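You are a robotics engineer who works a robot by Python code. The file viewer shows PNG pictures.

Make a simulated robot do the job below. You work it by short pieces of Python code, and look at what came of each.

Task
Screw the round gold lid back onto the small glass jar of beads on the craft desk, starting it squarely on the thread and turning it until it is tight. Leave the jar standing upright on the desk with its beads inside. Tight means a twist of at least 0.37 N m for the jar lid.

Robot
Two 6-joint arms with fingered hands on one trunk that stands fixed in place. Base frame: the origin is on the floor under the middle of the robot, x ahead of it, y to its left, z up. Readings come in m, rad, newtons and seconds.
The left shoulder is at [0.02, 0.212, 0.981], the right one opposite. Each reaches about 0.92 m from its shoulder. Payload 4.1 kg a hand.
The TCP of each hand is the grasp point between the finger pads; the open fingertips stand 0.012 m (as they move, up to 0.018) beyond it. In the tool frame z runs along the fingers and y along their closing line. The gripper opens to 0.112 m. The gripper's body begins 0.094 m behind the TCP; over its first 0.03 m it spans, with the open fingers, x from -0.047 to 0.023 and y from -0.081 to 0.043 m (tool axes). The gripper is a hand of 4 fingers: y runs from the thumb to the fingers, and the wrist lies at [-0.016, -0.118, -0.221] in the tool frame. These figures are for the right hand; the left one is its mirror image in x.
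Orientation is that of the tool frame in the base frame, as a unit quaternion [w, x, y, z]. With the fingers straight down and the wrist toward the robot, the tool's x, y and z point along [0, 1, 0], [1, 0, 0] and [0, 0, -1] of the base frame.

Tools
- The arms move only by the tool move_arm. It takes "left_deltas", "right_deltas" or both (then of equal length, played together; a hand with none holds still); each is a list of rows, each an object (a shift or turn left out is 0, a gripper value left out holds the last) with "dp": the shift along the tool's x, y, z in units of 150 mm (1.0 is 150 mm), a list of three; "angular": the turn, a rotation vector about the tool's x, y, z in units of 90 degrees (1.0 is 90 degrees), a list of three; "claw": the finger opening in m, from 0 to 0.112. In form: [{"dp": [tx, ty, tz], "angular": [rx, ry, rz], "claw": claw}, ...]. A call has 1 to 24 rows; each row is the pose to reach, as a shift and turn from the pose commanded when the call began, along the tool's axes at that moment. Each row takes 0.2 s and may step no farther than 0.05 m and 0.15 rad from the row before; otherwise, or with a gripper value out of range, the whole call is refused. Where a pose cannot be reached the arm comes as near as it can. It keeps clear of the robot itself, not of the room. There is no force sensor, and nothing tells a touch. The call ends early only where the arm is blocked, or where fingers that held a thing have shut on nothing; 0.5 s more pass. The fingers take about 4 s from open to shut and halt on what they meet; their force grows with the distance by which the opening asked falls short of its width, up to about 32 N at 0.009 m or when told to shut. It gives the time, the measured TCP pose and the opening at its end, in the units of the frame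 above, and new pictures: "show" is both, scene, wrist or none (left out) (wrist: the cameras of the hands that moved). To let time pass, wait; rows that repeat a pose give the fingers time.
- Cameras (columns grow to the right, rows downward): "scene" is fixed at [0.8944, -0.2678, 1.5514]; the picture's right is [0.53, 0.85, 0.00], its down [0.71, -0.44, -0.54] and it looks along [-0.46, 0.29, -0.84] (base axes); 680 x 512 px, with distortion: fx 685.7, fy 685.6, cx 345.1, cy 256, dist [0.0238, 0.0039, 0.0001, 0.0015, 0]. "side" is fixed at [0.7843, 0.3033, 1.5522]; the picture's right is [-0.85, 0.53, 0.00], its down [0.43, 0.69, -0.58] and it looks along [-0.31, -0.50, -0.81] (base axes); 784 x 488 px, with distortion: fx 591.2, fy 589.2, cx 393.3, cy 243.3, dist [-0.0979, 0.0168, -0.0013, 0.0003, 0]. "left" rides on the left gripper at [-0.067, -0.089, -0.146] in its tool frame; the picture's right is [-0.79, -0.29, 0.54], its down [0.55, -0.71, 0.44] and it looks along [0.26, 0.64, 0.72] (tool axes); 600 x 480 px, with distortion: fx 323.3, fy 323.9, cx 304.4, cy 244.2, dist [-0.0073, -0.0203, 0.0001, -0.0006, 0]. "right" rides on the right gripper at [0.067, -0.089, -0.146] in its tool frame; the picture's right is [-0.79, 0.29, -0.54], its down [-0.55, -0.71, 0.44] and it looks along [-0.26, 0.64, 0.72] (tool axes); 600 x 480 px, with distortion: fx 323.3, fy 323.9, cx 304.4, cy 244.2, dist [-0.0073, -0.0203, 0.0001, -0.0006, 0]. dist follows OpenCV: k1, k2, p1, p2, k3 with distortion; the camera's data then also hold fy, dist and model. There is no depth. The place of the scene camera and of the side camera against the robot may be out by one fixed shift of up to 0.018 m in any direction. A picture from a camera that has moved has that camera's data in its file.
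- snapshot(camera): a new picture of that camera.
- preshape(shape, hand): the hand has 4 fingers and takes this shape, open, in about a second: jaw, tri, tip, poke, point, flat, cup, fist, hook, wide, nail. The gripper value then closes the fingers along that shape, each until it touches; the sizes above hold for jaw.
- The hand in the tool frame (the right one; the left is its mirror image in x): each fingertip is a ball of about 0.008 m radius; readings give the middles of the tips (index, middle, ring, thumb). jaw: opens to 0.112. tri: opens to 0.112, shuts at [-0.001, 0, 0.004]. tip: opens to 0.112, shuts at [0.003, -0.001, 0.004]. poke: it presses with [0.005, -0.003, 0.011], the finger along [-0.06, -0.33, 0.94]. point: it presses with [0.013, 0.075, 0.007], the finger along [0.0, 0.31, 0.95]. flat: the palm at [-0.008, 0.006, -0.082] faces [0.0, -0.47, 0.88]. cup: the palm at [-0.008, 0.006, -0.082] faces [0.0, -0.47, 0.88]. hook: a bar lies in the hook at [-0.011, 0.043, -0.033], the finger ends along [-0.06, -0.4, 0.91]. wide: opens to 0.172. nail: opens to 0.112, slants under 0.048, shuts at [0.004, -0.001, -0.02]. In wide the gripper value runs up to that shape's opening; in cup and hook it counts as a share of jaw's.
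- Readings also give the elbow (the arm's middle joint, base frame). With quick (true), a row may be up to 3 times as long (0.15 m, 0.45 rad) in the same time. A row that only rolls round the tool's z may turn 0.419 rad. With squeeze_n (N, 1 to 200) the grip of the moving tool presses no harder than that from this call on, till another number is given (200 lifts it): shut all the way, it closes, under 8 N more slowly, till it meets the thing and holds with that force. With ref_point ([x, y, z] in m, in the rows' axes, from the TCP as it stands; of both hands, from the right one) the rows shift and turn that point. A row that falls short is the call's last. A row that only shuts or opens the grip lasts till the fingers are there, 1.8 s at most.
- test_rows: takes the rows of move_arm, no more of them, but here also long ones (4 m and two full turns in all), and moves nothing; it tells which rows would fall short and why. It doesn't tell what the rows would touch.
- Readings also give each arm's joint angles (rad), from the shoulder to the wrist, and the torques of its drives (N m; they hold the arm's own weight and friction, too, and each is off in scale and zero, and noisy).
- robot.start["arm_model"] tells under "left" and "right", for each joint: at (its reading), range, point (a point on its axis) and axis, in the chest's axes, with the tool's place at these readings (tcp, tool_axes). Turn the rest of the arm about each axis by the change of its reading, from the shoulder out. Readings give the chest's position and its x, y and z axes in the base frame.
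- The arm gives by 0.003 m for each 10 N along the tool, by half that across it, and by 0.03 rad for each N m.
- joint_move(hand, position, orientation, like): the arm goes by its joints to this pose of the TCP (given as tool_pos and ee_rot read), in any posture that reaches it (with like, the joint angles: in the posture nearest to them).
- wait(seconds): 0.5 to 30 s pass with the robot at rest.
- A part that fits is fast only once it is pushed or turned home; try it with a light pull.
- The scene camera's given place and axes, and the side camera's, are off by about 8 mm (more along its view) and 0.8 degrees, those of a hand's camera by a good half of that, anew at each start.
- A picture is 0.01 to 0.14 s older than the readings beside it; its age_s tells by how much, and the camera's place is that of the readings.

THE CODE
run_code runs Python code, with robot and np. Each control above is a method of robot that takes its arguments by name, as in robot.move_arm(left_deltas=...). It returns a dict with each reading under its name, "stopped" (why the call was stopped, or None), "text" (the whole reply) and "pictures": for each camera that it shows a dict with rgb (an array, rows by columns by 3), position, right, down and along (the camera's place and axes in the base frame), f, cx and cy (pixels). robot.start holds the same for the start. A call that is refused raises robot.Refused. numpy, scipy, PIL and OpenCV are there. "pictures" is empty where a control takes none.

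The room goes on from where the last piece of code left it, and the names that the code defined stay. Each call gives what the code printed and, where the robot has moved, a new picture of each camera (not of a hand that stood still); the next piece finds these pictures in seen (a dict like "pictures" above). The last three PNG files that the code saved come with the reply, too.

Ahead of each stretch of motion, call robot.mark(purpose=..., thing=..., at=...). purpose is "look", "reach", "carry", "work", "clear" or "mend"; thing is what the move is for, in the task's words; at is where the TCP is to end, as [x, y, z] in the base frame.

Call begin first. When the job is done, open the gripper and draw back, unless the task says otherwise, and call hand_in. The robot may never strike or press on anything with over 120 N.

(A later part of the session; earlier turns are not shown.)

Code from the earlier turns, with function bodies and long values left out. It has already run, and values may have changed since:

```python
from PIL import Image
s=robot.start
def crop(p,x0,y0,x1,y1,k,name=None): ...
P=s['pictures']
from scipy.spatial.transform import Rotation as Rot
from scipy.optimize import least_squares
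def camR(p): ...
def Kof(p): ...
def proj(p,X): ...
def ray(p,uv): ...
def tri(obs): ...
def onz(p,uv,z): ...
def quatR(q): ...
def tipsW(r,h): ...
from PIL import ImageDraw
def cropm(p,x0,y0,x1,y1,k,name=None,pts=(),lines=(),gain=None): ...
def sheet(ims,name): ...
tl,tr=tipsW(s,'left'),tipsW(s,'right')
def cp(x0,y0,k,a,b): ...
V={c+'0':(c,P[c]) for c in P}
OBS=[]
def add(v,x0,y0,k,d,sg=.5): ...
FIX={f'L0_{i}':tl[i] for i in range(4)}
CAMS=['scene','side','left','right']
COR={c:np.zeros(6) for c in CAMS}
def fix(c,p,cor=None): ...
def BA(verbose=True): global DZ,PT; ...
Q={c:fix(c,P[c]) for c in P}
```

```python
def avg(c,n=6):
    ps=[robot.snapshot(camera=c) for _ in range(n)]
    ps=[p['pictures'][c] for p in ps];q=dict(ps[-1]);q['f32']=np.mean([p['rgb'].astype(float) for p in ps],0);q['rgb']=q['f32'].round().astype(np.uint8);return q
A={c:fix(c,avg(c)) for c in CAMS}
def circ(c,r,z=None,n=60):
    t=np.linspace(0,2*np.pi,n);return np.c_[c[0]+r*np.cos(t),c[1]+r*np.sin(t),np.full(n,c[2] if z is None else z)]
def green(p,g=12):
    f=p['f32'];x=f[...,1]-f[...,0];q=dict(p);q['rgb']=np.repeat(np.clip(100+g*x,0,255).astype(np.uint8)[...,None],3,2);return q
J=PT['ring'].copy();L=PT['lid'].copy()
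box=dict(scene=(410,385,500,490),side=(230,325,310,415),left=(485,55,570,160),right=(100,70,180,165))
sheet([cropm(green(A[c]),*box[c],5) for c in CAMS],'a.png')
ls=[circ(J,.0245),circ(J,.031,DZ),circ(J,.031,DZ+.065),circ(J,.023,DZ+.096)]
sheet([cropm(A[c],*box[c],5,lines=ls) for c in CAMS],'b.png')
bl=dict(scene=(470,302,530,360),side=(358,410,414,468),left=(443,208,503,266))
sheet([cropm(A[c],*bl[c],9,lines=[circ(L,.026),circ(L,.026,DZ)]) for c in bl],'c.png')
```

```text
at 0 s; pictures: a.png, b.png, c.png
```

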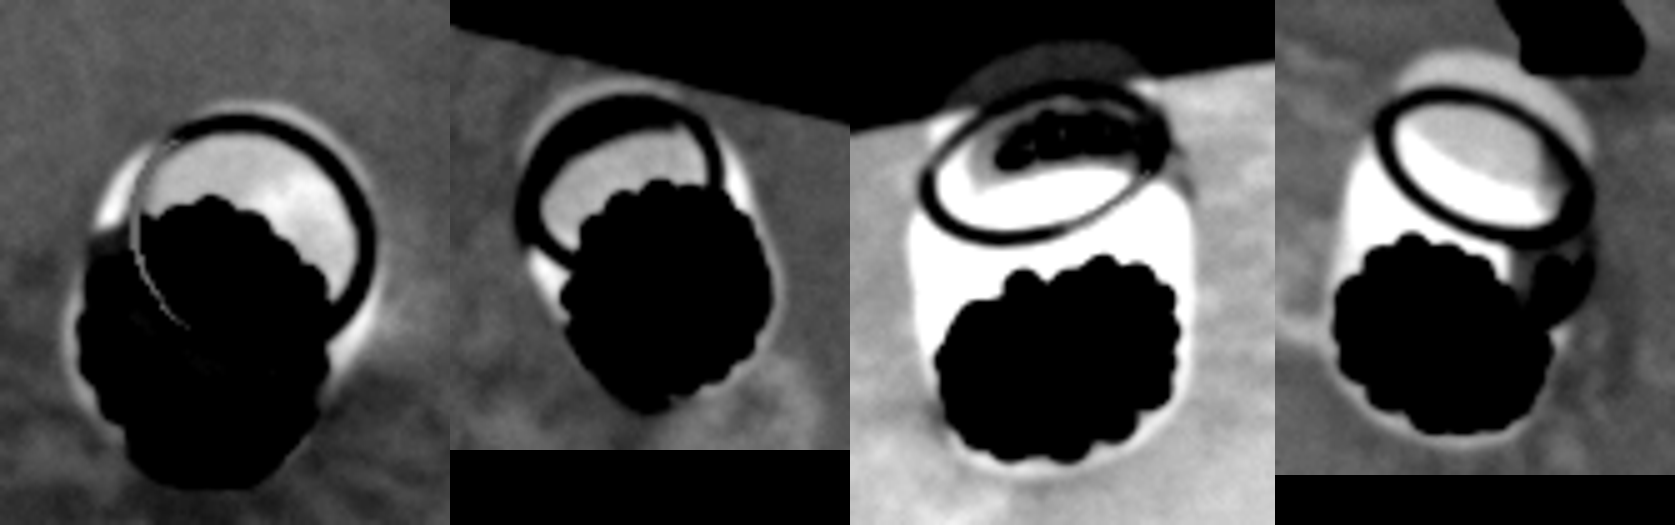

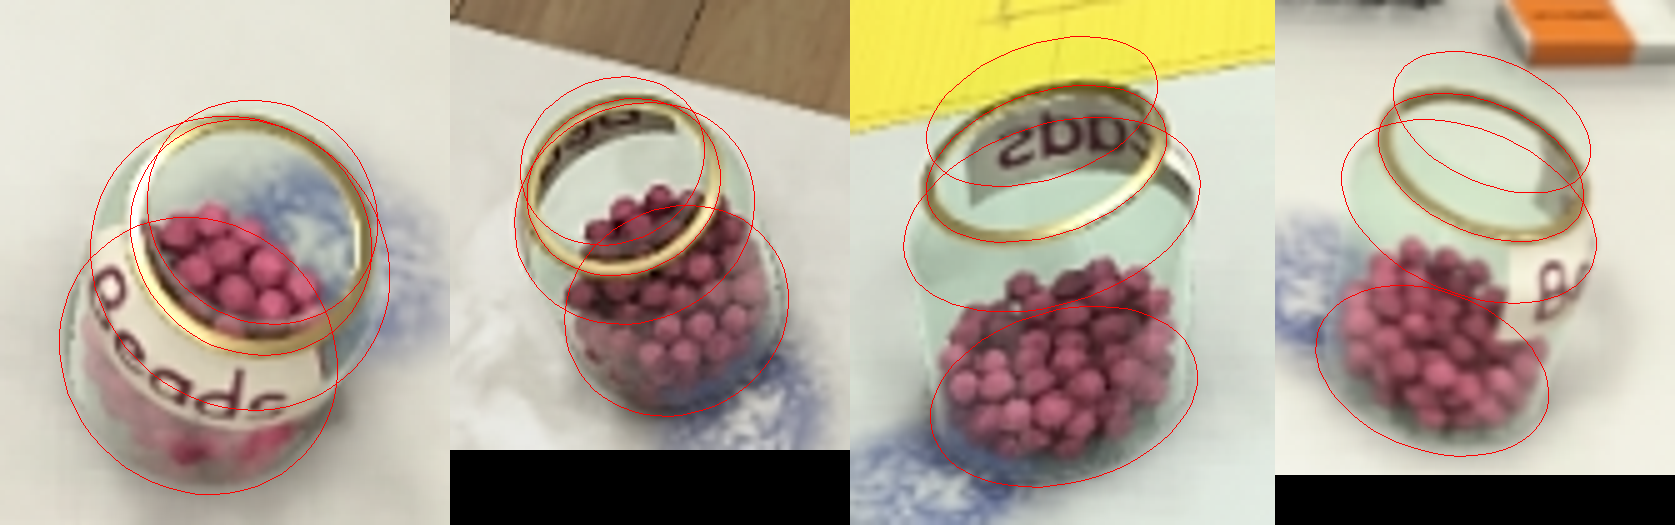

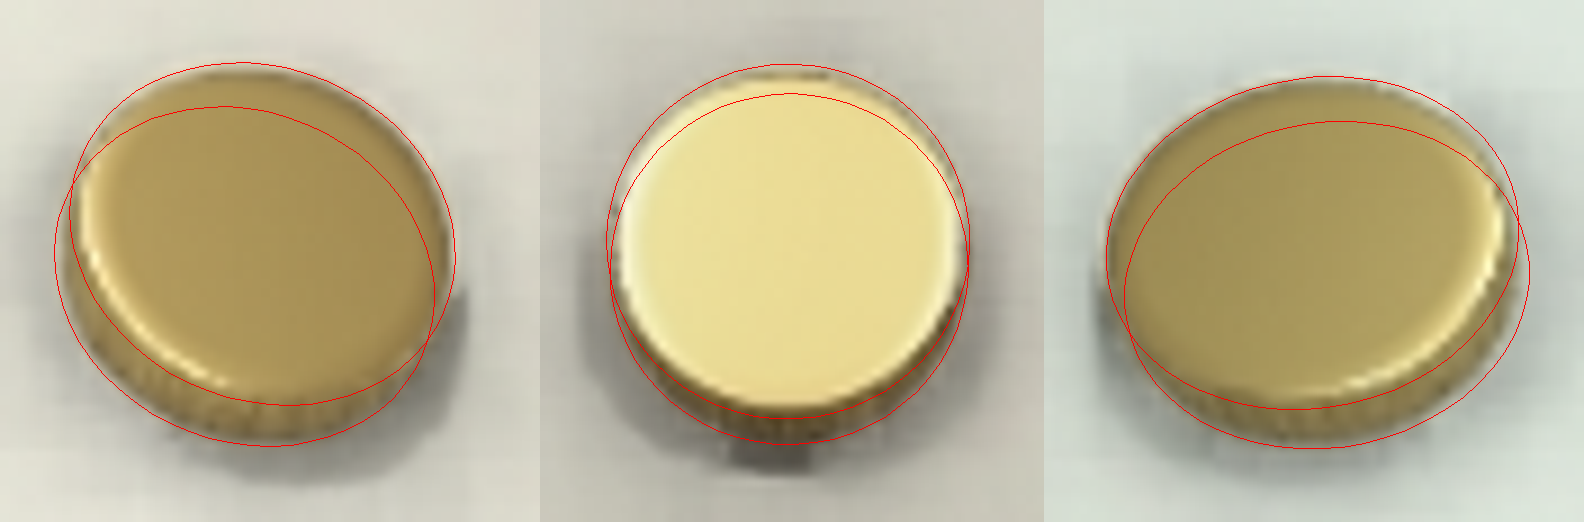

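```python
AM=s['arm_model'];CH=np.array(s['chest position'])
def fk(h,q,full=False):
    m=AM[h];R=np.eye(3);t=np.zeros(3);pts=[];axs=[]
    for i in range(7):
        a=np.array(m['axis'][i]);p=np.array(m['point'][i]);pts.append(R@p+t+CH);axs.append(R@a)
        if not a.any(): continue
        Ri=Rot.from_rotvec(a/np.linalg.norm(a)*(q[i]-m['at'][i])).as_matrix()
        t=t+R@(p-Ri@p);R=R@Ri
    pos=R@np.array(m['tcp'])+t+CH;Rt=R@np.array(m['tool_axes']).T
    return (pos,Rt,np.array(pts),np.array(axs)) if full else (pos,Rt)
IDX=[0,1,3,4,5,6]
def ik(h,pos,R,q0):
    rg=np.array(AM[h]['range'])[IDX]
    def f(x):
        q=np.zeros(7);q[IDX]=x;p,Rt=fk(h,q);return np.r_[p-pos,.3*Rot.from_matrix(Rt@R.T).as_rotvec()]
    so=least_squares(f,np.clip(np.array(q0)[IDX],rg[:,0]+1e-4,rg[:,1]-1e-4),bounds=(rg[:,0],rg[:,1]));q=np.zeros(7);q[IDX]=so.x
    return q,np.linalg.norm(so.fun)
def Rdown(deg):
    a=np.radians(deg);y=np.array([np.cos(a),np.sin(a),0]);z=np.array([0,0,-1.]);return np.c_[np.cross(y,z),y,z]
def Rside(deg,pitch=0):
    a=np.radians(deg);z=np.array([np.cos(a),np.sin(a),0]);x=np.array([0,0,1.]);R=np.c_[x,np.cross(z,x),z]
    return R@Rot.from_rotvec([0,-np.radians(pitch),0]).as_matrix()
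for spot in [(.765,-.045),(.73,-.012),(.69,.03),(.66,.06),(.672,.096)]:
    print('spot',spot)
    for rng in (range(-15,111,15),range(-30,-131,-15)):
        q=AM['left']['at']
        for d in rng:
            q,e=ik('left',np.array([*spot,.878]),Rdown(d),q)
            if e>.001: break
            print('  L',d,q.round(2))
    q=AM['right']['at']
    for d in (30,45,60,75,90):
        q,e=ik('right',np.array([*spot,.832]),Rside(d),q);o=fk('right',q,True);print('  R',d,q.round(2),round(e,4),o[2][3].round(2),o[2][5].round(2),o[2][6].round(2))
```

```text
spot (0.765, -0.045)
  R 30 [-0.3   1.36  0.    1.34  0.44 -1.21  1.04] 0.0 [ 0.38 -0.12  1.06] [ 0.51 -0.05  0.82] [ 0.58 -0.06  0.82]
  R 45 [-0.19  1.31  0.    1.46  0.06 -1.15  1.2 ] 0.0 [ 0.38 -0.17  1.06] [ 0.52 -0.12  0.82] [ 0.59 -0.11  0.82]
  R 60 [-0.06  1.28  0.    1.46 -0.36 -1.06  1.38] 0.0 [ 0.39 -0.21  1.05] [ 0.55 -0.18  0.82] [ 0.62 -0.15  0.82]
  R 75 [ 0.05  1.32  0.    1.32 -0.83 -0.99  1.66] 0.0 [ 0.39 -0.25  1.03] [ 0.59 -0.23  0.82] [ 0.65 -0.19  0.82]
  R 90 [ 0.15  1.46  0.    0.94 -1.37 -1.01  2.12] 0.0 [ 0.39 -0.27  0.97] [ 0.65 -0.27  0.82] [ 0.69 -0.21  0.82]
spot (0.73, -0.012)
  L -15 [-0.41  1.13  0.    0.96 -0.65  0.61  0.49]
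  L 0 [-0.44  1.14  0.    1.01 -0.9   0.7   0.95]
  L 15 [-0.48  1.21  0.    0.9  -0.98  0.88  1.22]
  L 30 [-0.51  1.39  0.    0.53 -0.93  1.17  1.29]
  L -30 [-0.38  1.18  0.    0.76 -0.29  0.71 -0.07]
  L -45 [-0.34  1.37  0.    0.23 -0.03  1.08 -0.51]
  R 30 [-0.38  1.36  0.    1.43  0.51 -1.31  1.06] 0.0 [ 0.37 -0.1   1.07] [ 0.48 -0.02  0.82] [ 0.55 -0.03  0.82]
  R 45 [-0.26  1.3   0.    1.57  0.14 -1.26  1.19] 0.0 [ 0.38 -0.14  1.07] [ 0.49 -0.08  0.82] [ 0.56 -0.08  0.82]
  R 60 [-0.13  1.26  0.    1.6  -0.26 -1.17  1.32] 0.0 [ 0.38 -0.19  1.07] [ 0.52 -0.14  0.82] [ 0.58 -0.12  0.82]
  R 75 [-0.01  1.27  0.    1.51 -0.71 -1.07  1.53] 0.0 [ 0.39 -0.23  1.05] [ 0.56 -0.2   0.82] [ 0.61 -0.15  0.82]
  R 90 [ 0.09  1.35  0.    1.25 -1.2  -1.04  1.87] 0.0 [ 0.39 -0.26  1.01] [ 0.61 -0.23  0.82] [ 0.65 -0.18  0.82]
spot (0.69, 0.03)
  L -15 [-0.36  0.93  0.    1.4  -0.92  0.42  0.77]
  L 0 [-0.38  0.94  0.    1.43 -1.18  0.54  1.25]
  L 15 [-0.43  0.98  0.    1.37 -1.2   0.73  1.5 ]
  L 30 [-0.47  1.06  0.    1.24 -1.13  0.94  1.65]
  L 45 [-0.5   1.17  0.    1.02 -1.04  1.17  1.75]
  L 60 [-0.52  1.4   0.    0.51 -0.95  1.49  1.72]
  L -30 [-0.34  0.96  0.    1.22 -0.37  0.47  0.01]
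  L -45 [-0.3   1.02  0.    0.98 -0.01  0.68 -0.55]
  L -60 [-0.27  1.13  0.    0.68  0.15  0.98 -0.9 ]
  R 30 [-0.48  1.38  0.    1.5   0.61 -1.39  1.07] 0.0 [ 0.35 -0.06  1.07] [0.44 0.02 0.82] [0.51 0.01 0.82]
  R 45 [-0.37  1.31  0.    1.66  0.24 -1.36  1.18] 0.0 [ 0.36 -0.11  1.08] [ 0.45 -0.04  0.82] [ 0.52 -0.03  0.82]
  R 60 [-0.23  1.26  0.    1.72 -0.15 -1.28  1.27] 0.0 [ 0.38 -0.16  1.08] [ 0.48 -0.1   0.82] [ 0.54 -0.08  0.82]
  R 75 [-0.1   1.25  0.    1.67 -0.57 -1.17  1.41] 0.0 [ 0.38 -0.21  1.07] [ 0.52 -0.15  0.82] [ 0.57 -0.11  0.82]
  R 90 [ 0.01  1.29  0.    1.49 -1.03 -1.08  1.68] 0.0 [ 0.39 -0.24  1.04] [ 0.57 -0.19  0.82] [ 0.61 -0.14  0.82]
spot (0.66, 0.06)
  L -15 [-0.3   0.81  0.    1.63 -1.18  0.32  1.  ]
  L 0 [-0.33  0.82  0.    1.65 -1.39  0.48  1.44]
  L 15 [-0.39  0.86  0.    1.61 -1.35  0.67  1.65]
  L 30 [-0.44  0.93  0.    1.5  -1.25  0.87  1.8 ]
  L 45 [-0.48  1.01  0.    1.34 -1.12  1.08  1.9 ]
  L 60 [-0.5   1.12  0.    1.11 -1.01  1.3   1.98]
  L 75 [-0.51  1.29  0.    0.73 -0.91  1.57  2.01]
  L -30 [-0.31  0.84  0.    1.45 -0.44  0.36  0.06]
  L -45 [-0.27  0.89  0.    1.21  0.01  0.57 -0.6 ]
  L -60 [-0.24  0.97  0.    0.99  0.19  0.84 -0.97]
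  L -75 [-0.21  1.09  0.    0.69  0.26  1.16 -1.21]
  R 30 [-0.57  1.39  0.    1.53  0.69 -1.44  1.08] 0.0 [ 0.33 -0.03  1.08] [0.41 0.05 0.82] [0.48 0.04 0.82]
  R 45 [-0.46  1.33  0.    1.71  0.33 -1.42  1.19] 0.0 [ 0.35 -0.08  1.09] [ 0.42 -0.01  0.82] [ 0.49 -0.    0.82]
  R 60 [-0.32  1.27  0.    1.79 -0.06 -1.36  1.25] 0.0 [ 0.37 -0.13  1.09] [ 0.45 -0.07  0.82] [ 0.51 -0.05  0.82]
  R 75 [-0.18  1.25  0.    1.76 -0.47 -1.24  1.35] 0.0 [ 0.38 -0.18  1.08] [ 0.49 -0.12  0.82] [ 0.54 -0.08  0.82]
  R 90 [-0.06  1.26  0.    1.62 -0.91 -1.13  1.57] 0.0 [ 0.39 -0.22  1.06] [ 0.54 -0.16  0.82] [ 0.58 -0.11  0.82]
spot (0.672, 0.096)
  L -15 [-0.25  0.81  0.    1.58 -1.03  0.32  0.8 ]
  L 0 [-0.27  0.81  0.    1.63 -1.35  0.45  1.35]
  L 15 [-0.32  0.85  0.    1.6  -1.36  0.64  1.6 ]
  L 30 [-0.37  0.9   0.    1.51 -1.27  0.84  1.75]
  L 45 [-0.42  0.99  0.    1.35 -1.15  1.04  1.87]
  L 60 [-0.44  1.09  0.    1.13 -1.03  1.26  1.95]
  L 75 [-0.45  1.25  0.    0.78 -0.94  1.52  1.99]
  L -30 [-0.25  0.84  0.    1.37 -0.31  0.41 -0.12]
  L -45 [-0.21  0.9   0.    1.14  0.06  0.64 -0.69]
  L -60 [-0.18  0.99  0.    0.89  0.2   0.92 -1.02]
  L -75 [-0.16  1.15  0.    0.53  0.26  1.28 -1.23]
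  R 30 [-0.61  1.45  0.    1.37  0.74 -1.37  1.01] 0.0 [ 0.33 -0.01  1.06] [0.42 0.09 0.82] [0.49 0.08 0.82]
  R 45 [-0.51  1.37  0.    1.57  0.39 -1.34  1.15] 0.0 [ 0.34 -0.05  1.08] [0.43 0.02 0.82] [0.5  0.03 0.82]
  R 60 [-0.38  1.32  0.    1.67  0.   -1.29  1.25] 0.0 [ 0.36 -0.1   1.08] [ 0.46 -0.04  0.82] [ 0.52 -0.01  0.82]
  R 75 [-0.24  1.29  0.    1.66 -0.41 -1.18  1.37] 0.0 [ 0.38 -0.15  1.07] [ 0.5  -0.09  0.82] [ 0.56 -0.04  0.82]
  R 90 [-0.12  1.32  0.    1.52 -0.86 -1.09  1.59] 0.0 [ 0.39 -0.19  1.05] [ 0.55 -0.13  0.82] [ 0.6  -0.07  0.82]
at 0 s; pictures: none, as the robot has not moved
```

```python
CMD={h:(np.array(s[h+'_tool_pos']),Rdown(0)) for h in('left','right')}
LOG=[]
def show(r,hs=('left','right')):
    print('t',r['clock'],'stopped',r['stopped'])
    for h in hs:
        print(h,'pos',r[h+'_tool_pos'],'err',np.array(r[h+'_tool_pos'])-CMD[h][0],'rot err',Rot.from_matrix(quatR(r[h+'_ee_rot'])@CMD[h][1].T).as_rotvec(),'w',r[h+'_gripper_width'])
        print('   tips',r[h+'_fingertips']);print('   q',r[h+'_joint angles'],'tau',r[h+'_joint torques'])
robot.mark(purpose='reach',thing='gold lid',at=[.672,.096,.803])
r=robot.preshape(shape='tri',hand='left');show(r);print(r['text'])
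```

```text
t 0.9 stopped None
left pos [0.5524, 0.2339, 1.0442] err [0.     0.     0.0001] rot err [0. 0. 0.] w 0.1119
   tips [[-0.0119, 0.0631, 0.0039], [0.0108, 0.0641, 0.0041], [0.0275, -0.0176, -0.0365], [-0.0011, -0.0649, 0.0019]]
   q [-0.251, 0.267, 0.0, 1.822, -0.808, 0.611, 0.707] tau [-3.94, -11.14, -0.92, -8.08, -0.9, -0.56, -0.04]
right pos [0.517, -0.267, 1.0603] err [0. 0. 0.] rot err [0. 0. 0.] w 0.1115
   tips [[0.0124, 0.0633, 0.004], [-0.0104, 0.0641, 0.0039], [-0.0336, 0.0641, 0.0005], [0.0001, -0.0637, 0.0026]]
   q [-0.215, 0.148, 0.0, 1.888, -0.74, 0.627, 0.602] tau [-3.94, -10.03, -0.19, -7.71, -0.98, -0.87, 0.0]
clock: 0.9
left_tool_pos: [0.5524, 0.2339, 1.0442]
left_ee_rot: [0.0, 0.707, 0.707, 0.0]
left_gripper_width: 0.1119
left_shape: tri
left_fingertips: [[-0.0119, 0.0631, 0.0039], [0.0108, 0.0641, 0.0041], [0.0275, -0.0176, -0.0365], [-0.0011, -0.0649, 0.0019]]
left_joint angles: [-0.251, 0.267, 0.0, 1.822, -0.808, 0.611, 0.707]
left_joint torques: [-3.94, -11.14, -0.92, -8.08, -0.9, -0.56, -0.04]
left_elbow: [0.15, 0.3015, 1.3209]
right_tool_pos: [0.517, -0.267, 1.0603]
right_ee_rot: [0.0, 0.707, 0.707, 0.0]
right_gripper_width: 0.1115
right_shape: jaw
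right_fingertips: [[0.0124, 0.0633, 0.004], [-0.0104, 0.0641, 0.0039], [-0.0336, 0.0641, 0.0005], [0.0001, -0.0637, 0.0026]]
right_joint angles: [-0.215, 0.148, 0.0, 1.888, -0.74, 0.627, 0.602]
right_joint torques: [-3.94, -10.03, -0.19, -7.71, -0.98, -0.87, 0.0]
right_elbow: [0.1068, -0.3167, 1.3269]
chest position: [0.0001, 0.0003, 0.9805]
chest axes: [[1.0, 0.0, 0.0], [0.0, 1.0, 0.0], [0.0, 0.0, 1.0]]
at 1 s; pictures: scene, side
```

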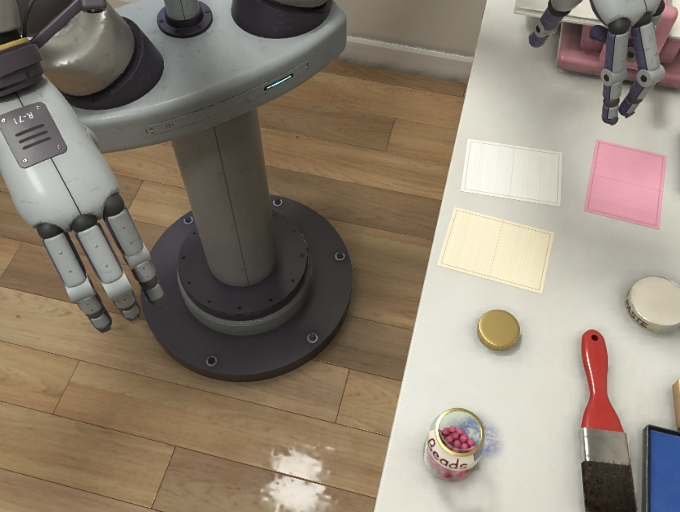

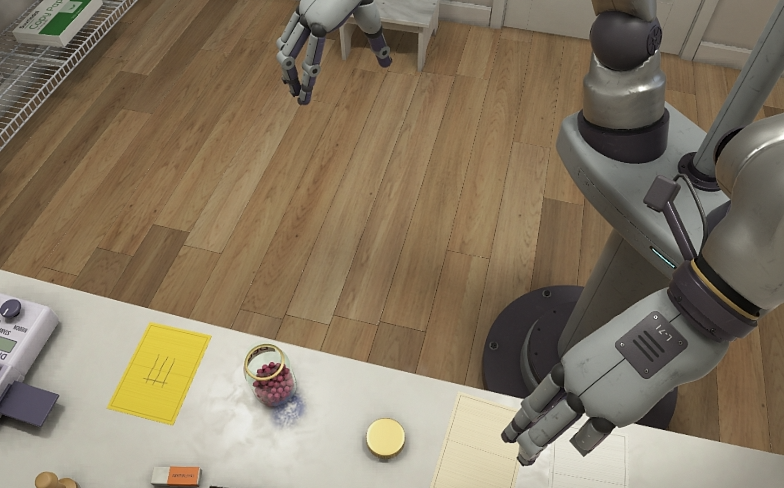

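```python
lp=fix('left',robot.snapshot(camera='left')['pictures']['left'])
def T2W(r,h,X): return np.array(r[h+'_tool_pos'])+np.array(X)@quatR(r[h+'_ee_rot']).T
g=[T2W(r,'left',[[.03,y,z] for y in(-.02,0,.02,.04)]) for z in(-.02,-.04)]
sheet([cropm(fix('scene',seen['scene']),520,0,680,135,5,pts=g),cropm(fix('side',seen['side']),490,360,660,488,4,pts=g)],'a.png')
Image.fromarray(lp['rgb']).save('b.png')
def rows(h,poses,base=None):
    p0,R0=CMD[h] if base is None else base;out=[]
    for P_ in poses:
        d=dict(dp=(R0.T@(P_[0]-p0)/.15).tolist(),angular=(Rot.from_matrix(R0.T@P_[1]).as_rotvec()/(np.pi/2)).tolist())
        if len(P_)>2 and P_[2] is not None:d['claw']=float(P_[2])
        out.append(d)
    return out
def ease(n,a=.25):
    t=np.arange(1,n+1)/n;v=1/(1-a)
    return np.where(t<a,v*t*t/(2*a),np.where(t>1-a,1-v*(1-t)**2/(2*a),v*(t-a/2)))
def bez(ps,u):
    ps=[np.array(p,float) for p in ps]
    while len(ps)>1: ps=[a*(1-u)+b*u for a,b in zip(ps,ps[1:])]
    return ps[0]
def path(h,p1,R1,n,via=(),claw=None,start=None,a=.25):
    p0,R0=(CMD[h] if start is None else start)[:2];rv=Rot.from_matrix(R0.T@R1).as_rotvec()
    return [(bez([p0,*via,p1],u),R0@Rot.from_rotvec(rv*u).as_matrix(),claw) for u in ease(n,a)]
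def go(left=None,right=None,**kw):
    a={}
    if left:a['left_deltas']=rows('left',left)
    if right:a['right_deltas']=rows('right',right)
    r=robot.move_arm(**a,**kw)
    if left:CMD['left']=(np.array(left[-1][0]),left[-1][1])
    if right:CMD['right']=(np.array(right[-1][0]),right[-1][1])
    LOG.append(r)
    if r['stopped']: print('STOPPED',r['text'])
    return r
def test(left=None,right=None):
    a={}
    if left:a['left_deltas']=rows('left',left)
    if right:a['right_deltas']=rows('right',right)
    print(robot.test_rows(**a)['text'])
RJ=Rside(58,12);print(RJ)
W=np.array([.638,.083,DZ])
def at(p,z): return np.array([p[0],p[1],DZ+z])
gJ=at(J,.047)-RJ[:,2]*.007;gW=gJ+at(W,0)-at(J,0)
Lp=[(at(L,.09),Rdown(30)),(at(L,.02),Rdown(30)),(at(W,.14),Rdown(75)),(at(W,.105),Rdown(75)),(at(W,.105),Rdown(0)),(at(W,.105),Rdown(-80))]
Rp=[(gJ-RJ[:,2]*.07,RJ),(gJ,RJ),(gJ,RJ),(gW,RJ),(gW,RJ),(gW,RJ)]
test(Lp,Rp)
q=AM['left']['at']
for d in(0,40,70,75,80,85,90,0,-40,-70,-80,-85,-90,-95):
    q,e=ik('left',at(W,.11),Rdown(d),q);print(d,q.round(2),round(e,4))
print(np.linalg.norm(Rot.from_matrix(CMD['right'][1].T@RJ).as_rotvec()))
```

```text
[[ 0.1102  0.848   0.5183]
 [ 0.1763 -0.5299  0.8295]
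 [ 0.9781  0.     -0.2079]]
right hand would fall short: row 1 (row 1: the arm can't take that pose from this posture; short by 0.235 m and 1.012 rad; another posture of the arm reaches the last pose)
left fingertips at the last pose, as now bent (base frame): [[0.638, 0.019, 0.885], [0.661, 0.022, 0.885], [0.662, 0.105, 0.925], [0.628, 0.146, 0.887]]
right fingertips at the last pose, as now bent (base frame): [[0.69, 0.049, 0.842], [0.689, 0.044, 0.819], [0.684, 0.037, 0.797], [0.58, 0.112, 0.83]]
0 [-0.31  0.73  0.    1.77 -1.44  0.46  1.48] 0.0
40 [-0.45  0.87  0.    1.56 -1.2   0.98  1.92] 0.0
70 [-0.5   1.07  0.    1.15 -0.96  1.4   2.1 ] 0.0
75 [-0.5   1.12  0.    1.05 -0.92  1.47  2.13] 0.0
80 [-0.5   1.17  0.    0.94 -0.89  1.55  2.15] 0.0
85 [-0.5   1.23  0.    0.81 -0.87  1.65  2.16] 0.0
90 [-0.5   1.31  0.    0.62 -0.85  1.76  2.15] 0.0
0 [-0.31  0.73  0.    1.77 -1.44  0.46  1.48] 0.0
-40 [-0.03  0.76  0.    1.49 -2.86 -0.41  2.15] 0.0108
-70 [ 0.    0.91  0.    1.13 -2.81 -0.91  1.7 ] 0.0
-80 [ 0.01  0.99  0.    0.96 -2.82 -1.11  1.59] 0.0
-85 [ 0.01  1.04  0.    0.85 -2.83 -1.22  1.54] 0.0
-90 [ 0.01  1.1   0.    0.72 -2.84 -1.34  1.49] 0.0
-95 [ 0.    1.19  0.    0.52 -2.85 -1.49  1.46] 0.0
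1.454394190252231
at 1 s; pictures: scene, side, a.png, b.png
```

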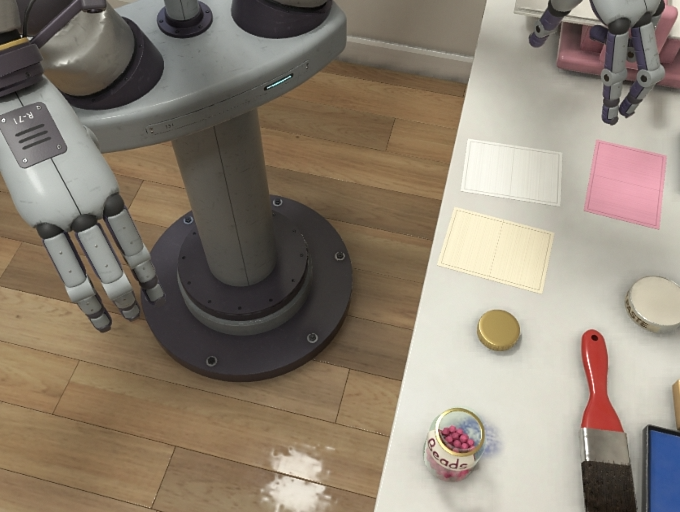

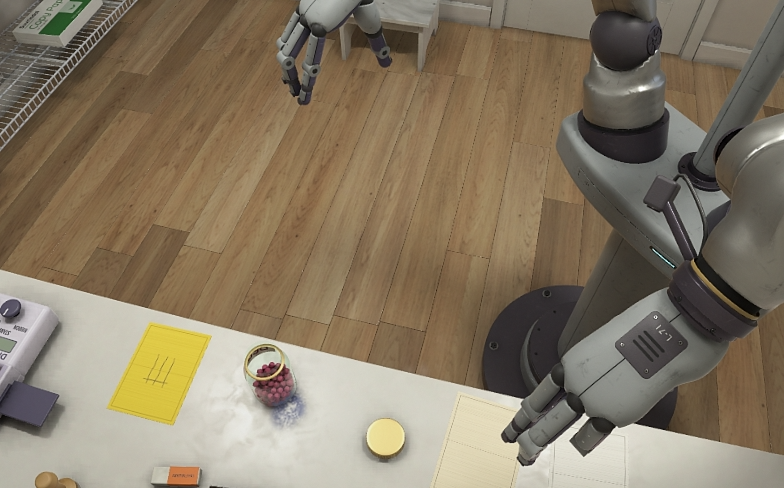

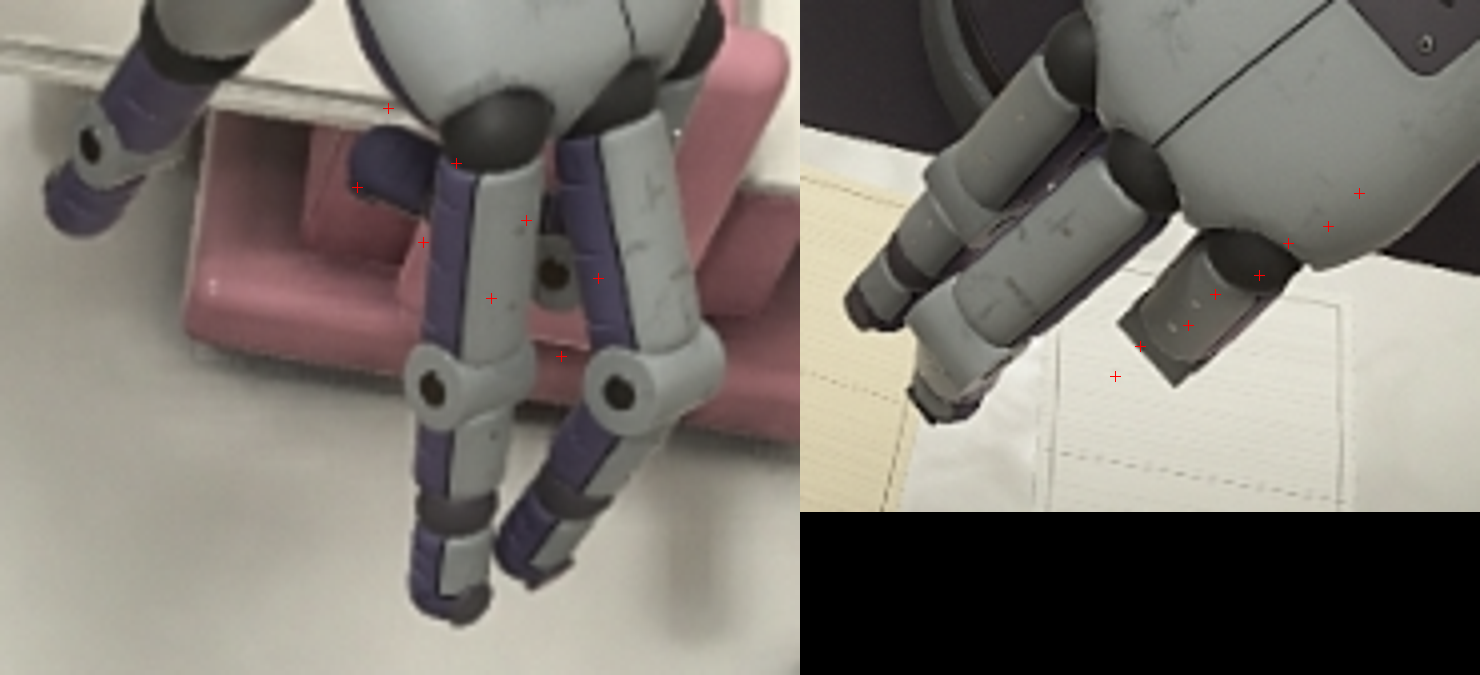

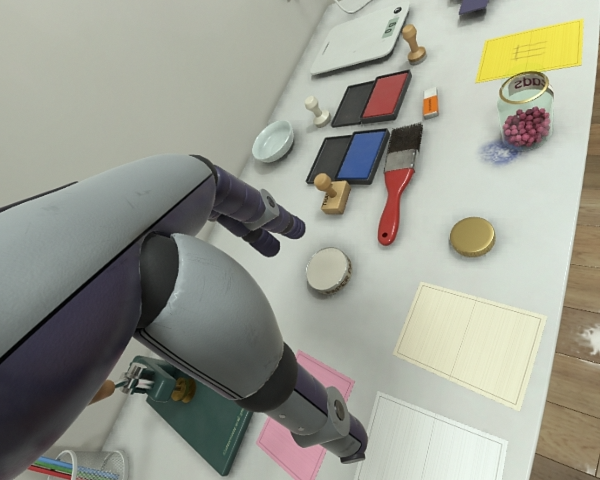

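```python
W=np.array([.645,.076,DZ]);gW=gJ+at(W,0)-at(J,0)
pre=gJ-RJ[:,2]*.085
q0=np.array(r['right_joint angles'])
q1,e=ik('right',pre,RJ,[-0.1,1.2,0,1.5,-.3,-1,1.3]);print(q1,e)
n=18
off=CMD['right'][0]-fk('right',q0)[0]
def orth(R):
    u,_,vt=np.linalg.svd(R);return u@vt
Rp=[]
for u in ease(n):
    p,R=fk('right',q0+(q1-q0)*u);Rp.append((p+off*(1-u),orth(R),None))
    print(Rp[-1][0],round((p[:2]-[.5902,.0386])@[.717,.697],3))
Lp=path('left',at(L,.085),Rdown(35),n,via=[at(L,.22)],claw=.076)
test(Lp,Rp)
```

```text
[ 0.016   1.0209  0.      1.7926 -0.3442 -0.9815  1.2163] 3.4056236466141283e-12
[ 0.5199 -0.2642  1.0583] -0.262
[ 0.5286 -0.2558  1.0522] -0.25
[ 0.5426 -0.2421  1.0422] -0.23
[ 0.5612 -0.2236  1.0284] -0.204
[ 0.583  -0.2018  1.0117] -0.173
[ 0.6037 -0.1812  0.9952] -0.144
[ 0.6228 -0.1629  0.9792] -0.117
[ 0.6403 -0.147   0.9637] -0.094
[ 0.6564 -0.1339  0.9487] -0.073
[ 0.6709 -0.1237  0.934 ] -0.056
[ 0.6837 -0.1164  0.9194] -0.041
[ 0.6948 -0.1121  0.9049] -0.03
[ 0.7039 -0.1108  0.8903] -0.023
[ 0.7107 -0.1123  0.876 ] -0.019
[ 0.7145 -0.1154  0.8643] -0.018
[ 0.7163 -0.1185  0.8559] -0.019
[ 0.717  -0.1207  0.8508] -0.02
[ 0.7171 -0.1215  0.8491] -0.021
every row is in reach
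left fingertips at the last pose, as now bent (base frame): [[0.731, 0.122, 0.865], [0.719, 0.142, 0.865], [0.643, 0.108, 0.905], [0.62, 0.059, 0.867]]
right fingertips at the last pose, as now bent (base frame): [[0.773, -0.15, 0.859], [0.772, -0.155, 0.837], [0.767, -0.162, 0.815], [0.663, -0.087, 0.848]]
at 1 s; pictures: scene, side
```

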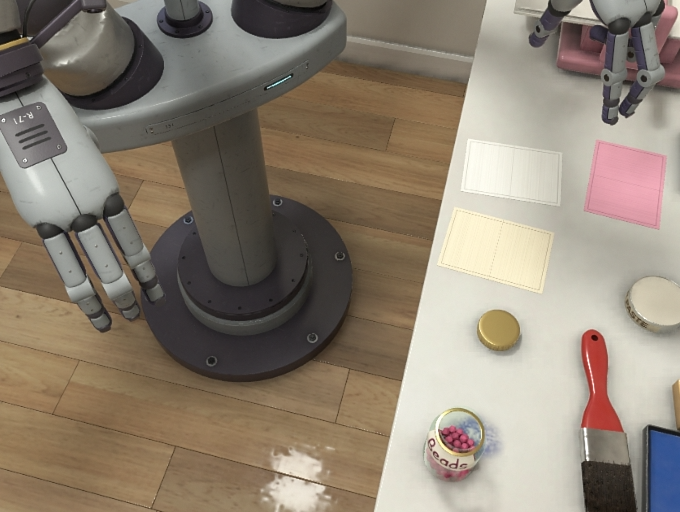

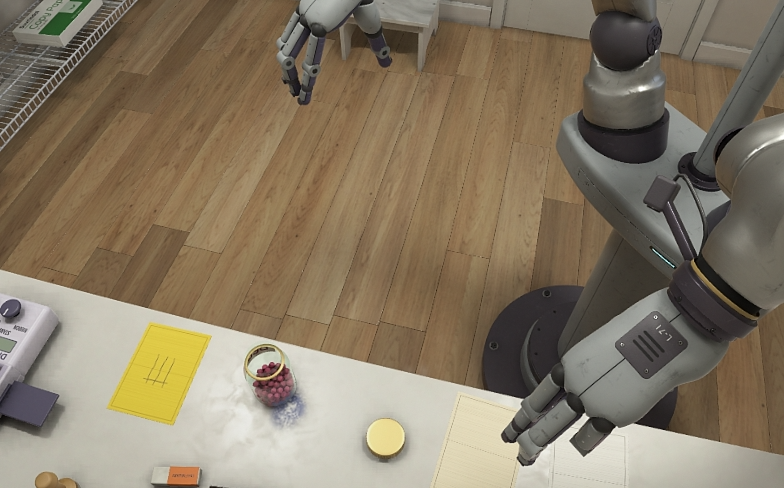

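```python
robot.mark(purpose='reach',thing='glass jar of beads (right hand) and gold lid (left hand)',at=gJ.tolist())
r=robot.preshape(shape='tri',hand='right')
Rp=[(p,R,.094) for p,R,_ in Rp];Rp[-1]=(pre,RJ,.094)
Lp=path('left',at(L,.07),Rdown(35),n,via=[at(L,.2)],claw=.072)
r=go(Lp,Rp);show(r);r1=r
```

```text
t 5.8 stopped None
left pos [0.6748, 0.0978, 0.8547] err [0.0028 0.0015 0.0017] rot err [-0.0045 -0.0044 -0.0049] w 0.0719
   tips [[-0.0092, 0.0434, 0.0054], [0.0111, 0.0441, 0.0041], [0.0269, -0.0209, -0.0445], [-0.0003, -0.0438, 0.0043]]
   q [-0.365, 0.955, 0.0, 1.492, -1.292, 0.867, 1.857] tau [-6.46, -19.66, -0.97, -6.97, -1.08, 0.29, 0.01]
right pos [0.7151, -0.1222, 0.8483] err [-0.002  -0.0007 -0.0008] rot err [-0.0038  0.0008  0.0036] w 0.0948
   tips [[0.0111, 0.0541, 0.0037], [-0.0111, 0.0551, 0.0038], [-0.0268, -0.021, -0.0453], [0.0, -0.0554, 0.0042]]
   q [0.017, 1.019, 0.0, 1.796, -0.349, -0.981, 1.215] tau [-7.36, -20.7, -0.18, -4.71, -0.54, -1.39, -0.12]
at 6 s; pictures: scene, right, left, side
```

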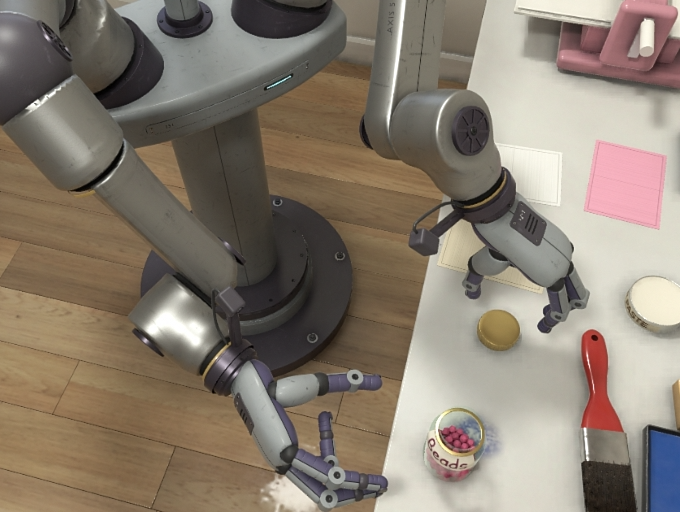

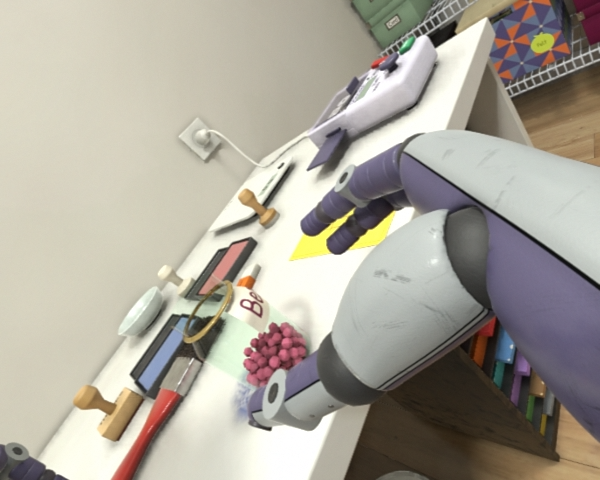

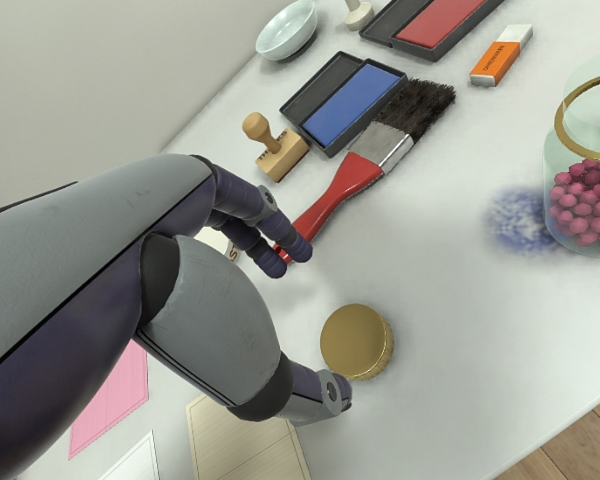

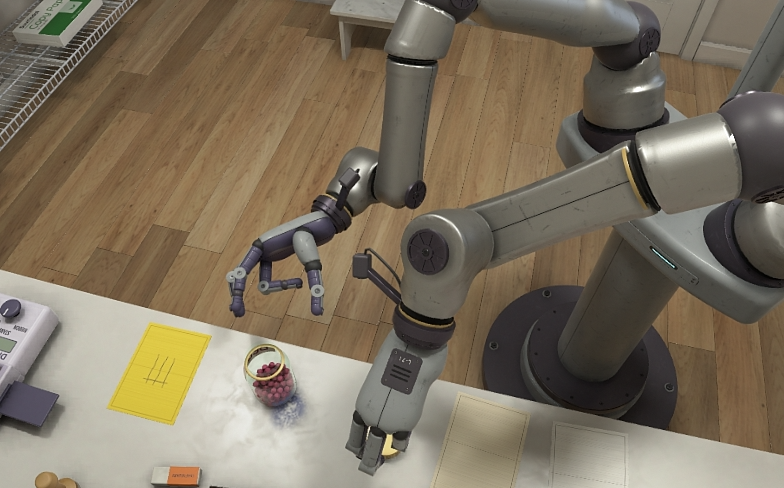

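```python
B={c:avg(c) for c in CAMS}
rr=robot.snapshot(camera='left');print(rr.keys())
for c in CAMS: V[c+'1']=(c,B[c])
F={c:fix(c,B[c]) for c in CAMS}
allp=[np.array(list(PT.values()))]
tl1,tr1=tipsW(r1,'left'),tipsW(r1,'right')
cropm(F['left'],50,220,420,480,4,'a.png',pts=allp+[tl1],lines=[circ(L,.0252,DZ+.0125),circ(L,.0252,DZ)])
cropm(F['right'],160,120,420,440,4,'b.png',pts=allp+[tr1],lines=[circ(J,.0245),circ(J,.0295,DZ),circ(J,.0295,DZ+.062),circ(J,.0228,DZ+.0955)])
sheet([cropm(F['scene'],320,270,590,510,3,pts=[tl1,tr1]),cropm(F['side'],215,250,395,488,4,pts=[tl1,tr1])],'c.png')
```

```text
dict_keys(['stopped', 'text', 'taken', 'pictures'])
at 6 s; pictures: a.png, b.png, c.png
```

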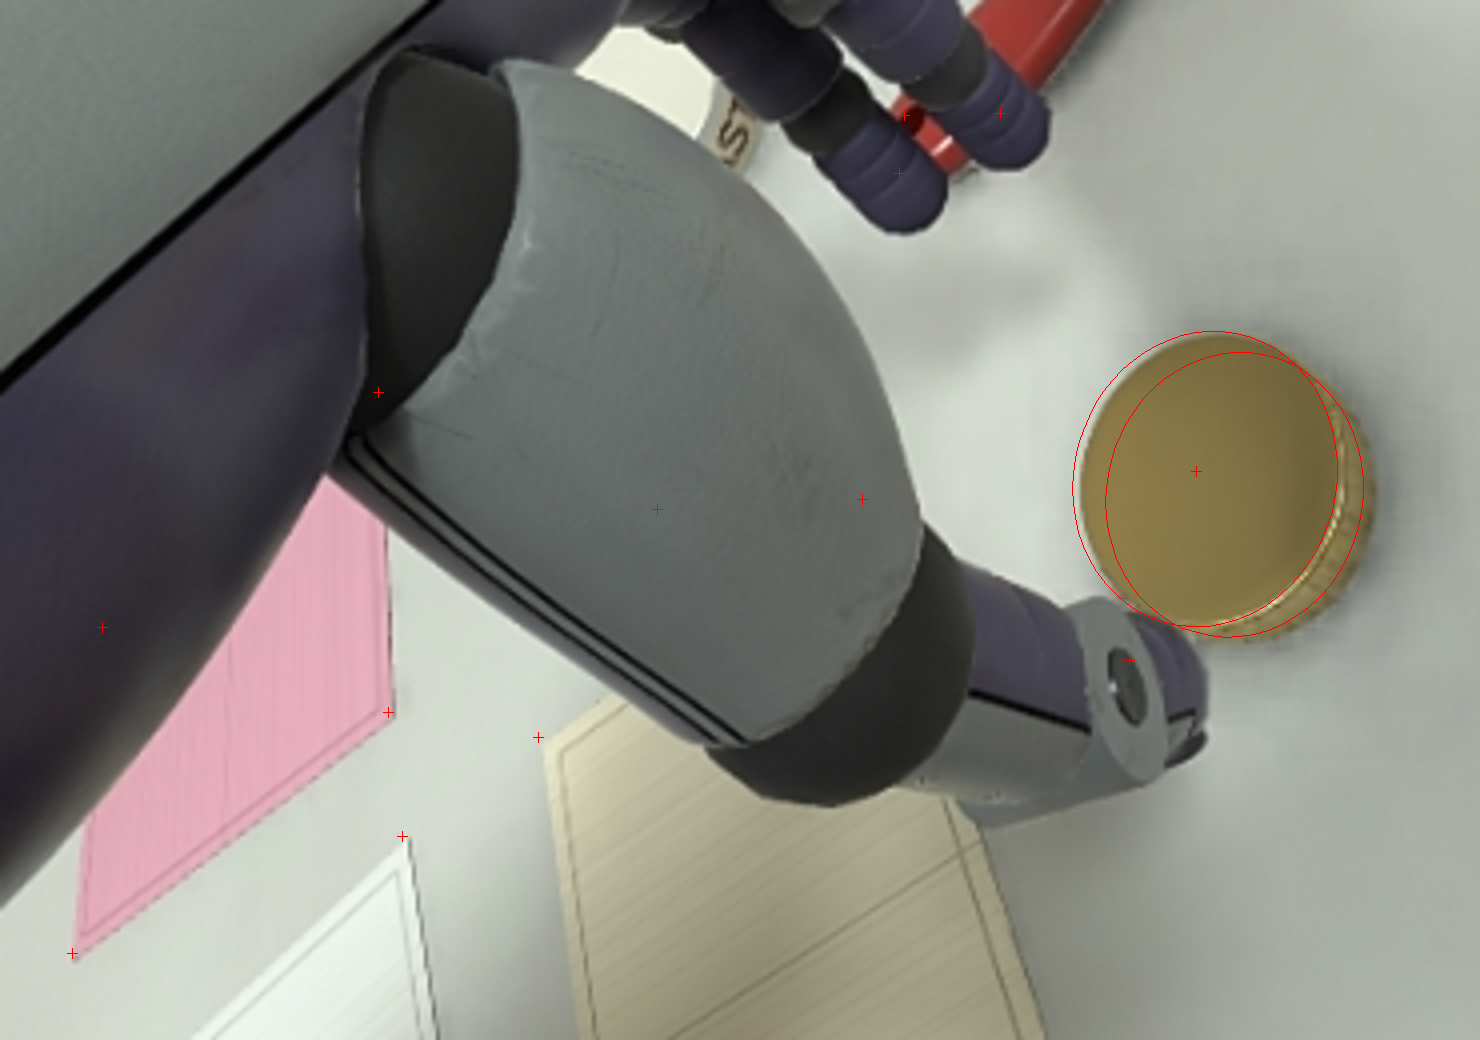

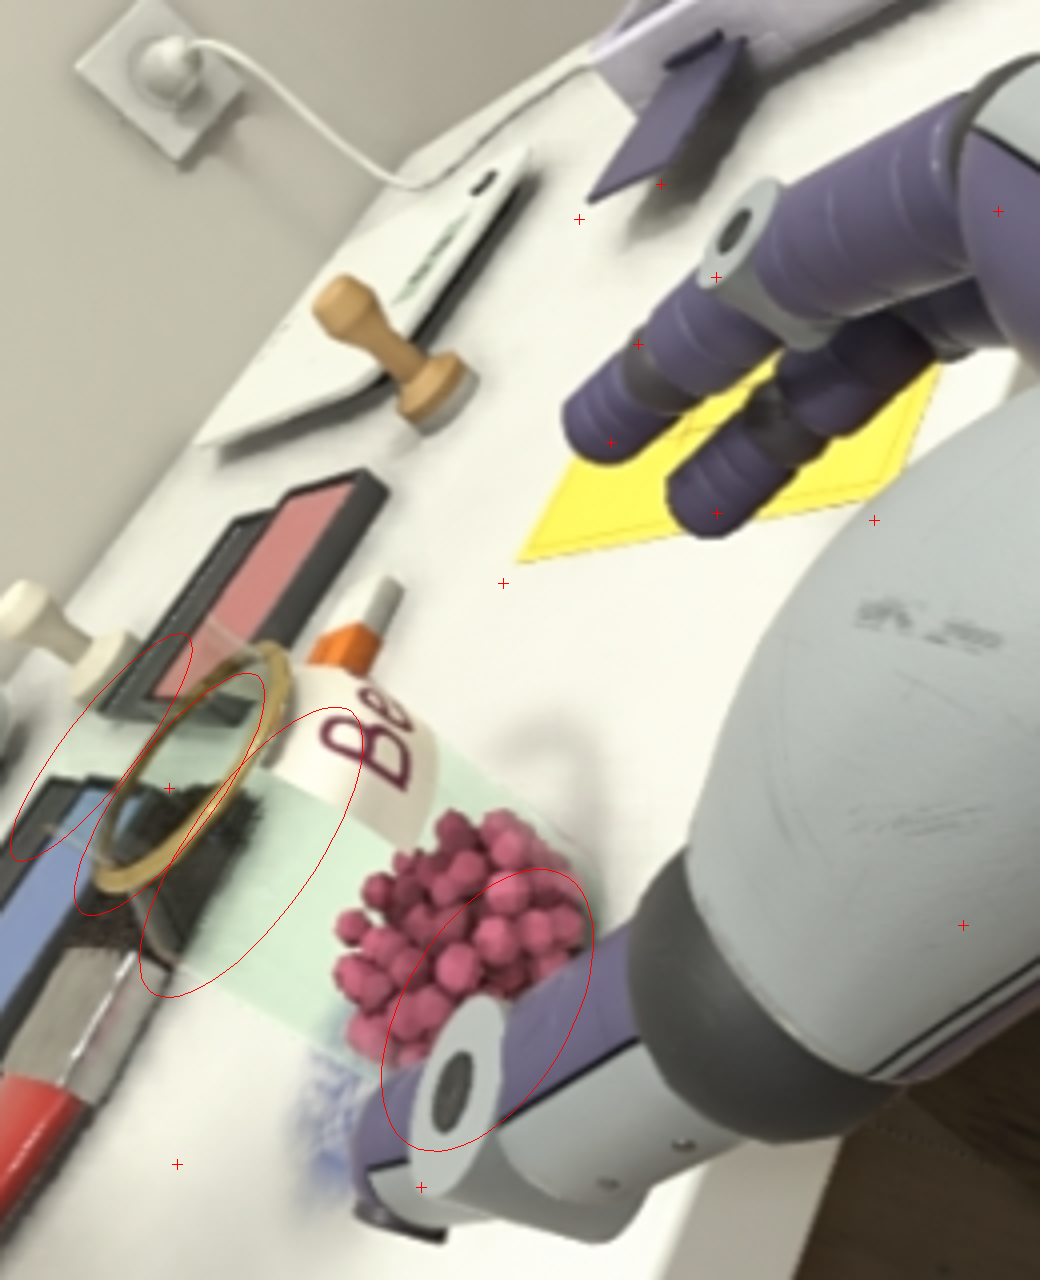

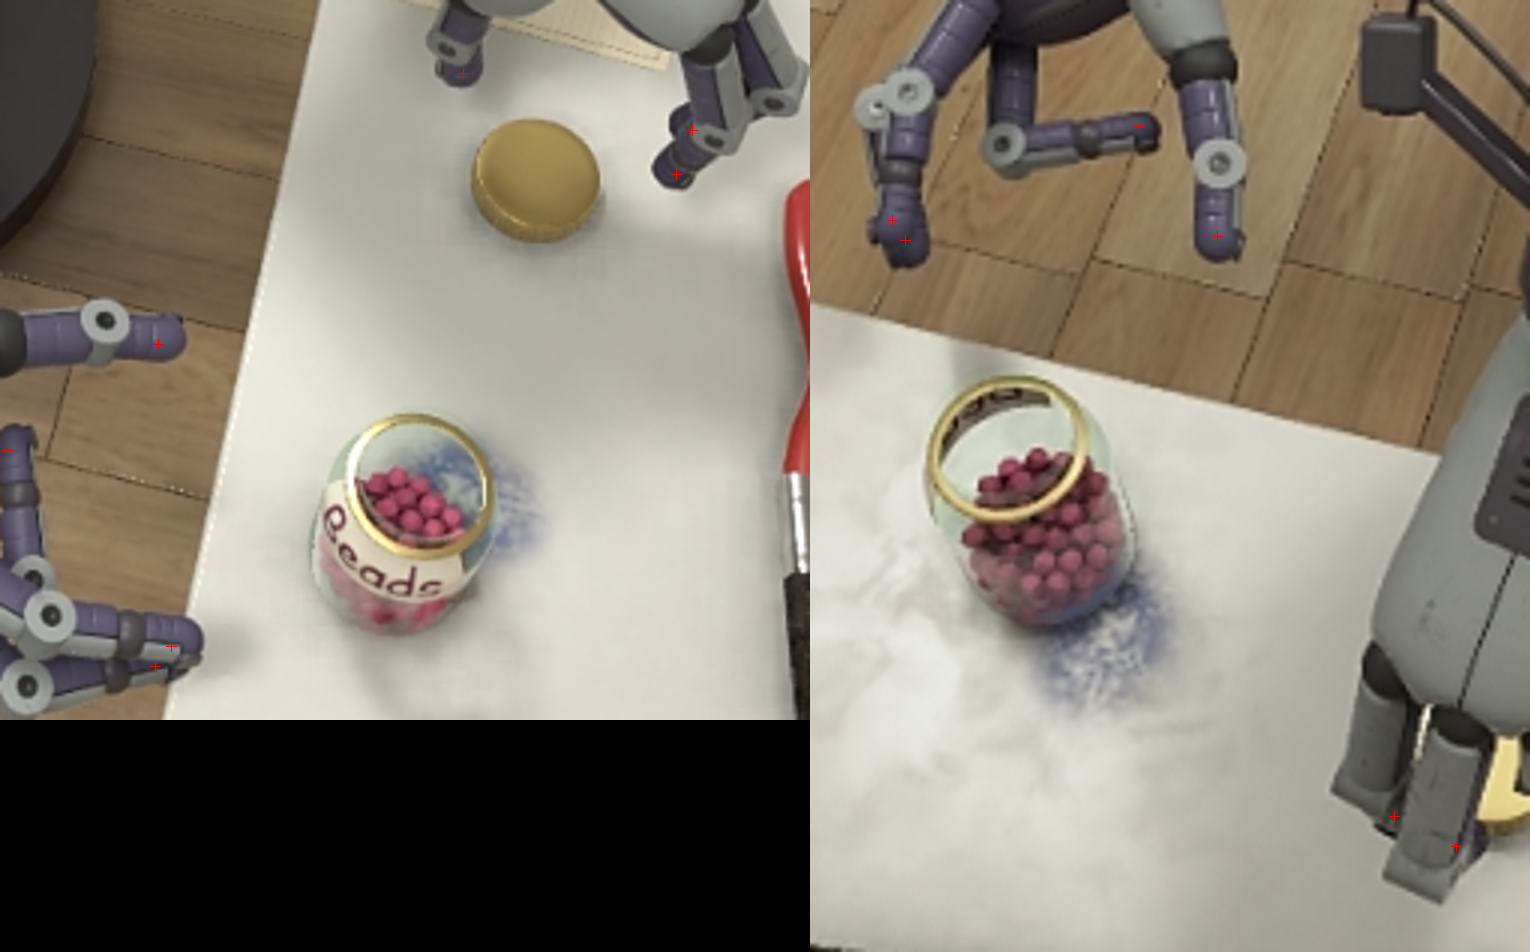

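```python
add('left1',50,220,4,dict(dK4=(395,716),dK1=(74,962),dW3=(409,841),dC2=(544,742),lid=(1207,478),hole=(912,121)),.6)
add('right1',160,120,4,dict(dY3=(516,563),T2=(587,203),ring=(191,767)),.6)
add('right1',160,120,4,dict(dY2=(890,495)),1.2)
FIX.update({f'L1_{i}':tl1[i] for i in range(4)});FIX.update({f'R1_{i}':tr1[i] for i in range(4)})
add('left1',50,220,4,dict(L1_0=(998,116),L1_1=(896,182)),2)
add('right1',160,120,4,dict(R1_0=(610,417),R1_1=(714,492),R1_3=(418,1160)),2)
add('scene1',320,270,3,dict(R1_3=(160,338),R1_0=(178,640),R1_2=(16,447),L1_0=(674,169),L1_3=(459,64)),1.2)
add('side1',215,250,4,dict(R1_3=(1219-810,237),R1_0=(906-810,243),R1_2=(1138-810,132)),1.2)
BA(False)
F={c:fix(c,B[c]) for c in CAMS}
J=PT['ring'].copy();L=PT['lid'].copy();allp=[np.array(list(PT.values()))]
jl=lambda J:[circ(J,.0245),circ(J,.0295,DZ),circ(J,.0295,DZ+.062),circ(J,.0228,DZ+.0955)]
sheet([cropm(F['left'],300,280,420,400,6,pts=allp+[tl1],lines=[circ(L,.0252,DZ+.0125),circ(L,.0252,DZ)]),cropm(F['left'],450,10,600,270,4,lines=jl(J))],'a.png')
cropm(F['right'],150,250,330,420,6,'b.png',pts=allp+[tr1],lines=jl(J))
cropm(green(F['right'],8),150,250,330,420,6,'c.png',lines=jl(J))
```

```text
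cost 39.43817179600558 n 218 desk 0.7807434923133212 0.000670647648492829
scene [-0.0007  0.0027 -0.0028 -0.0035  0.0042 -0.0014]
side [ 0.0002  0.0049 -0.0041  0.0043 -0.0061 -0.0021]
left [-0.0005 -0.0006 -0.0016  0.0023  0.0029 -0.0042]
right [-0.0008  0.0041  0.0044 -0.0153  0.0067  0.0053]
T1 [ 1.0305 -0.1789  0.8013] [0.0015 0.0011 0.0015]
T2 [ 1.0643 -0.1463  0.8028] [0.0014 0.0008 0.001 ]
hole [0.7447 0.1851 0.7943] [0.0007 0.0008 0.0011]
lid [0.6724 0.0947 0.7941] [0.0006 0.0006 0.0012]
ring [ 0.7657 -0.0481  0.8615] [0.0006 0.0005 0.0007]
big right0 T1 [ 1.3092 -0.141 ]
big right0 R0_3 [ 1.528  -7.9564]
big scene1 L1_3 [2.2067 1.486 ]
big side1 R1_0 [-2.5087 -4.3415]
at 6 s; pictures: a.png, b.png, c.png
```

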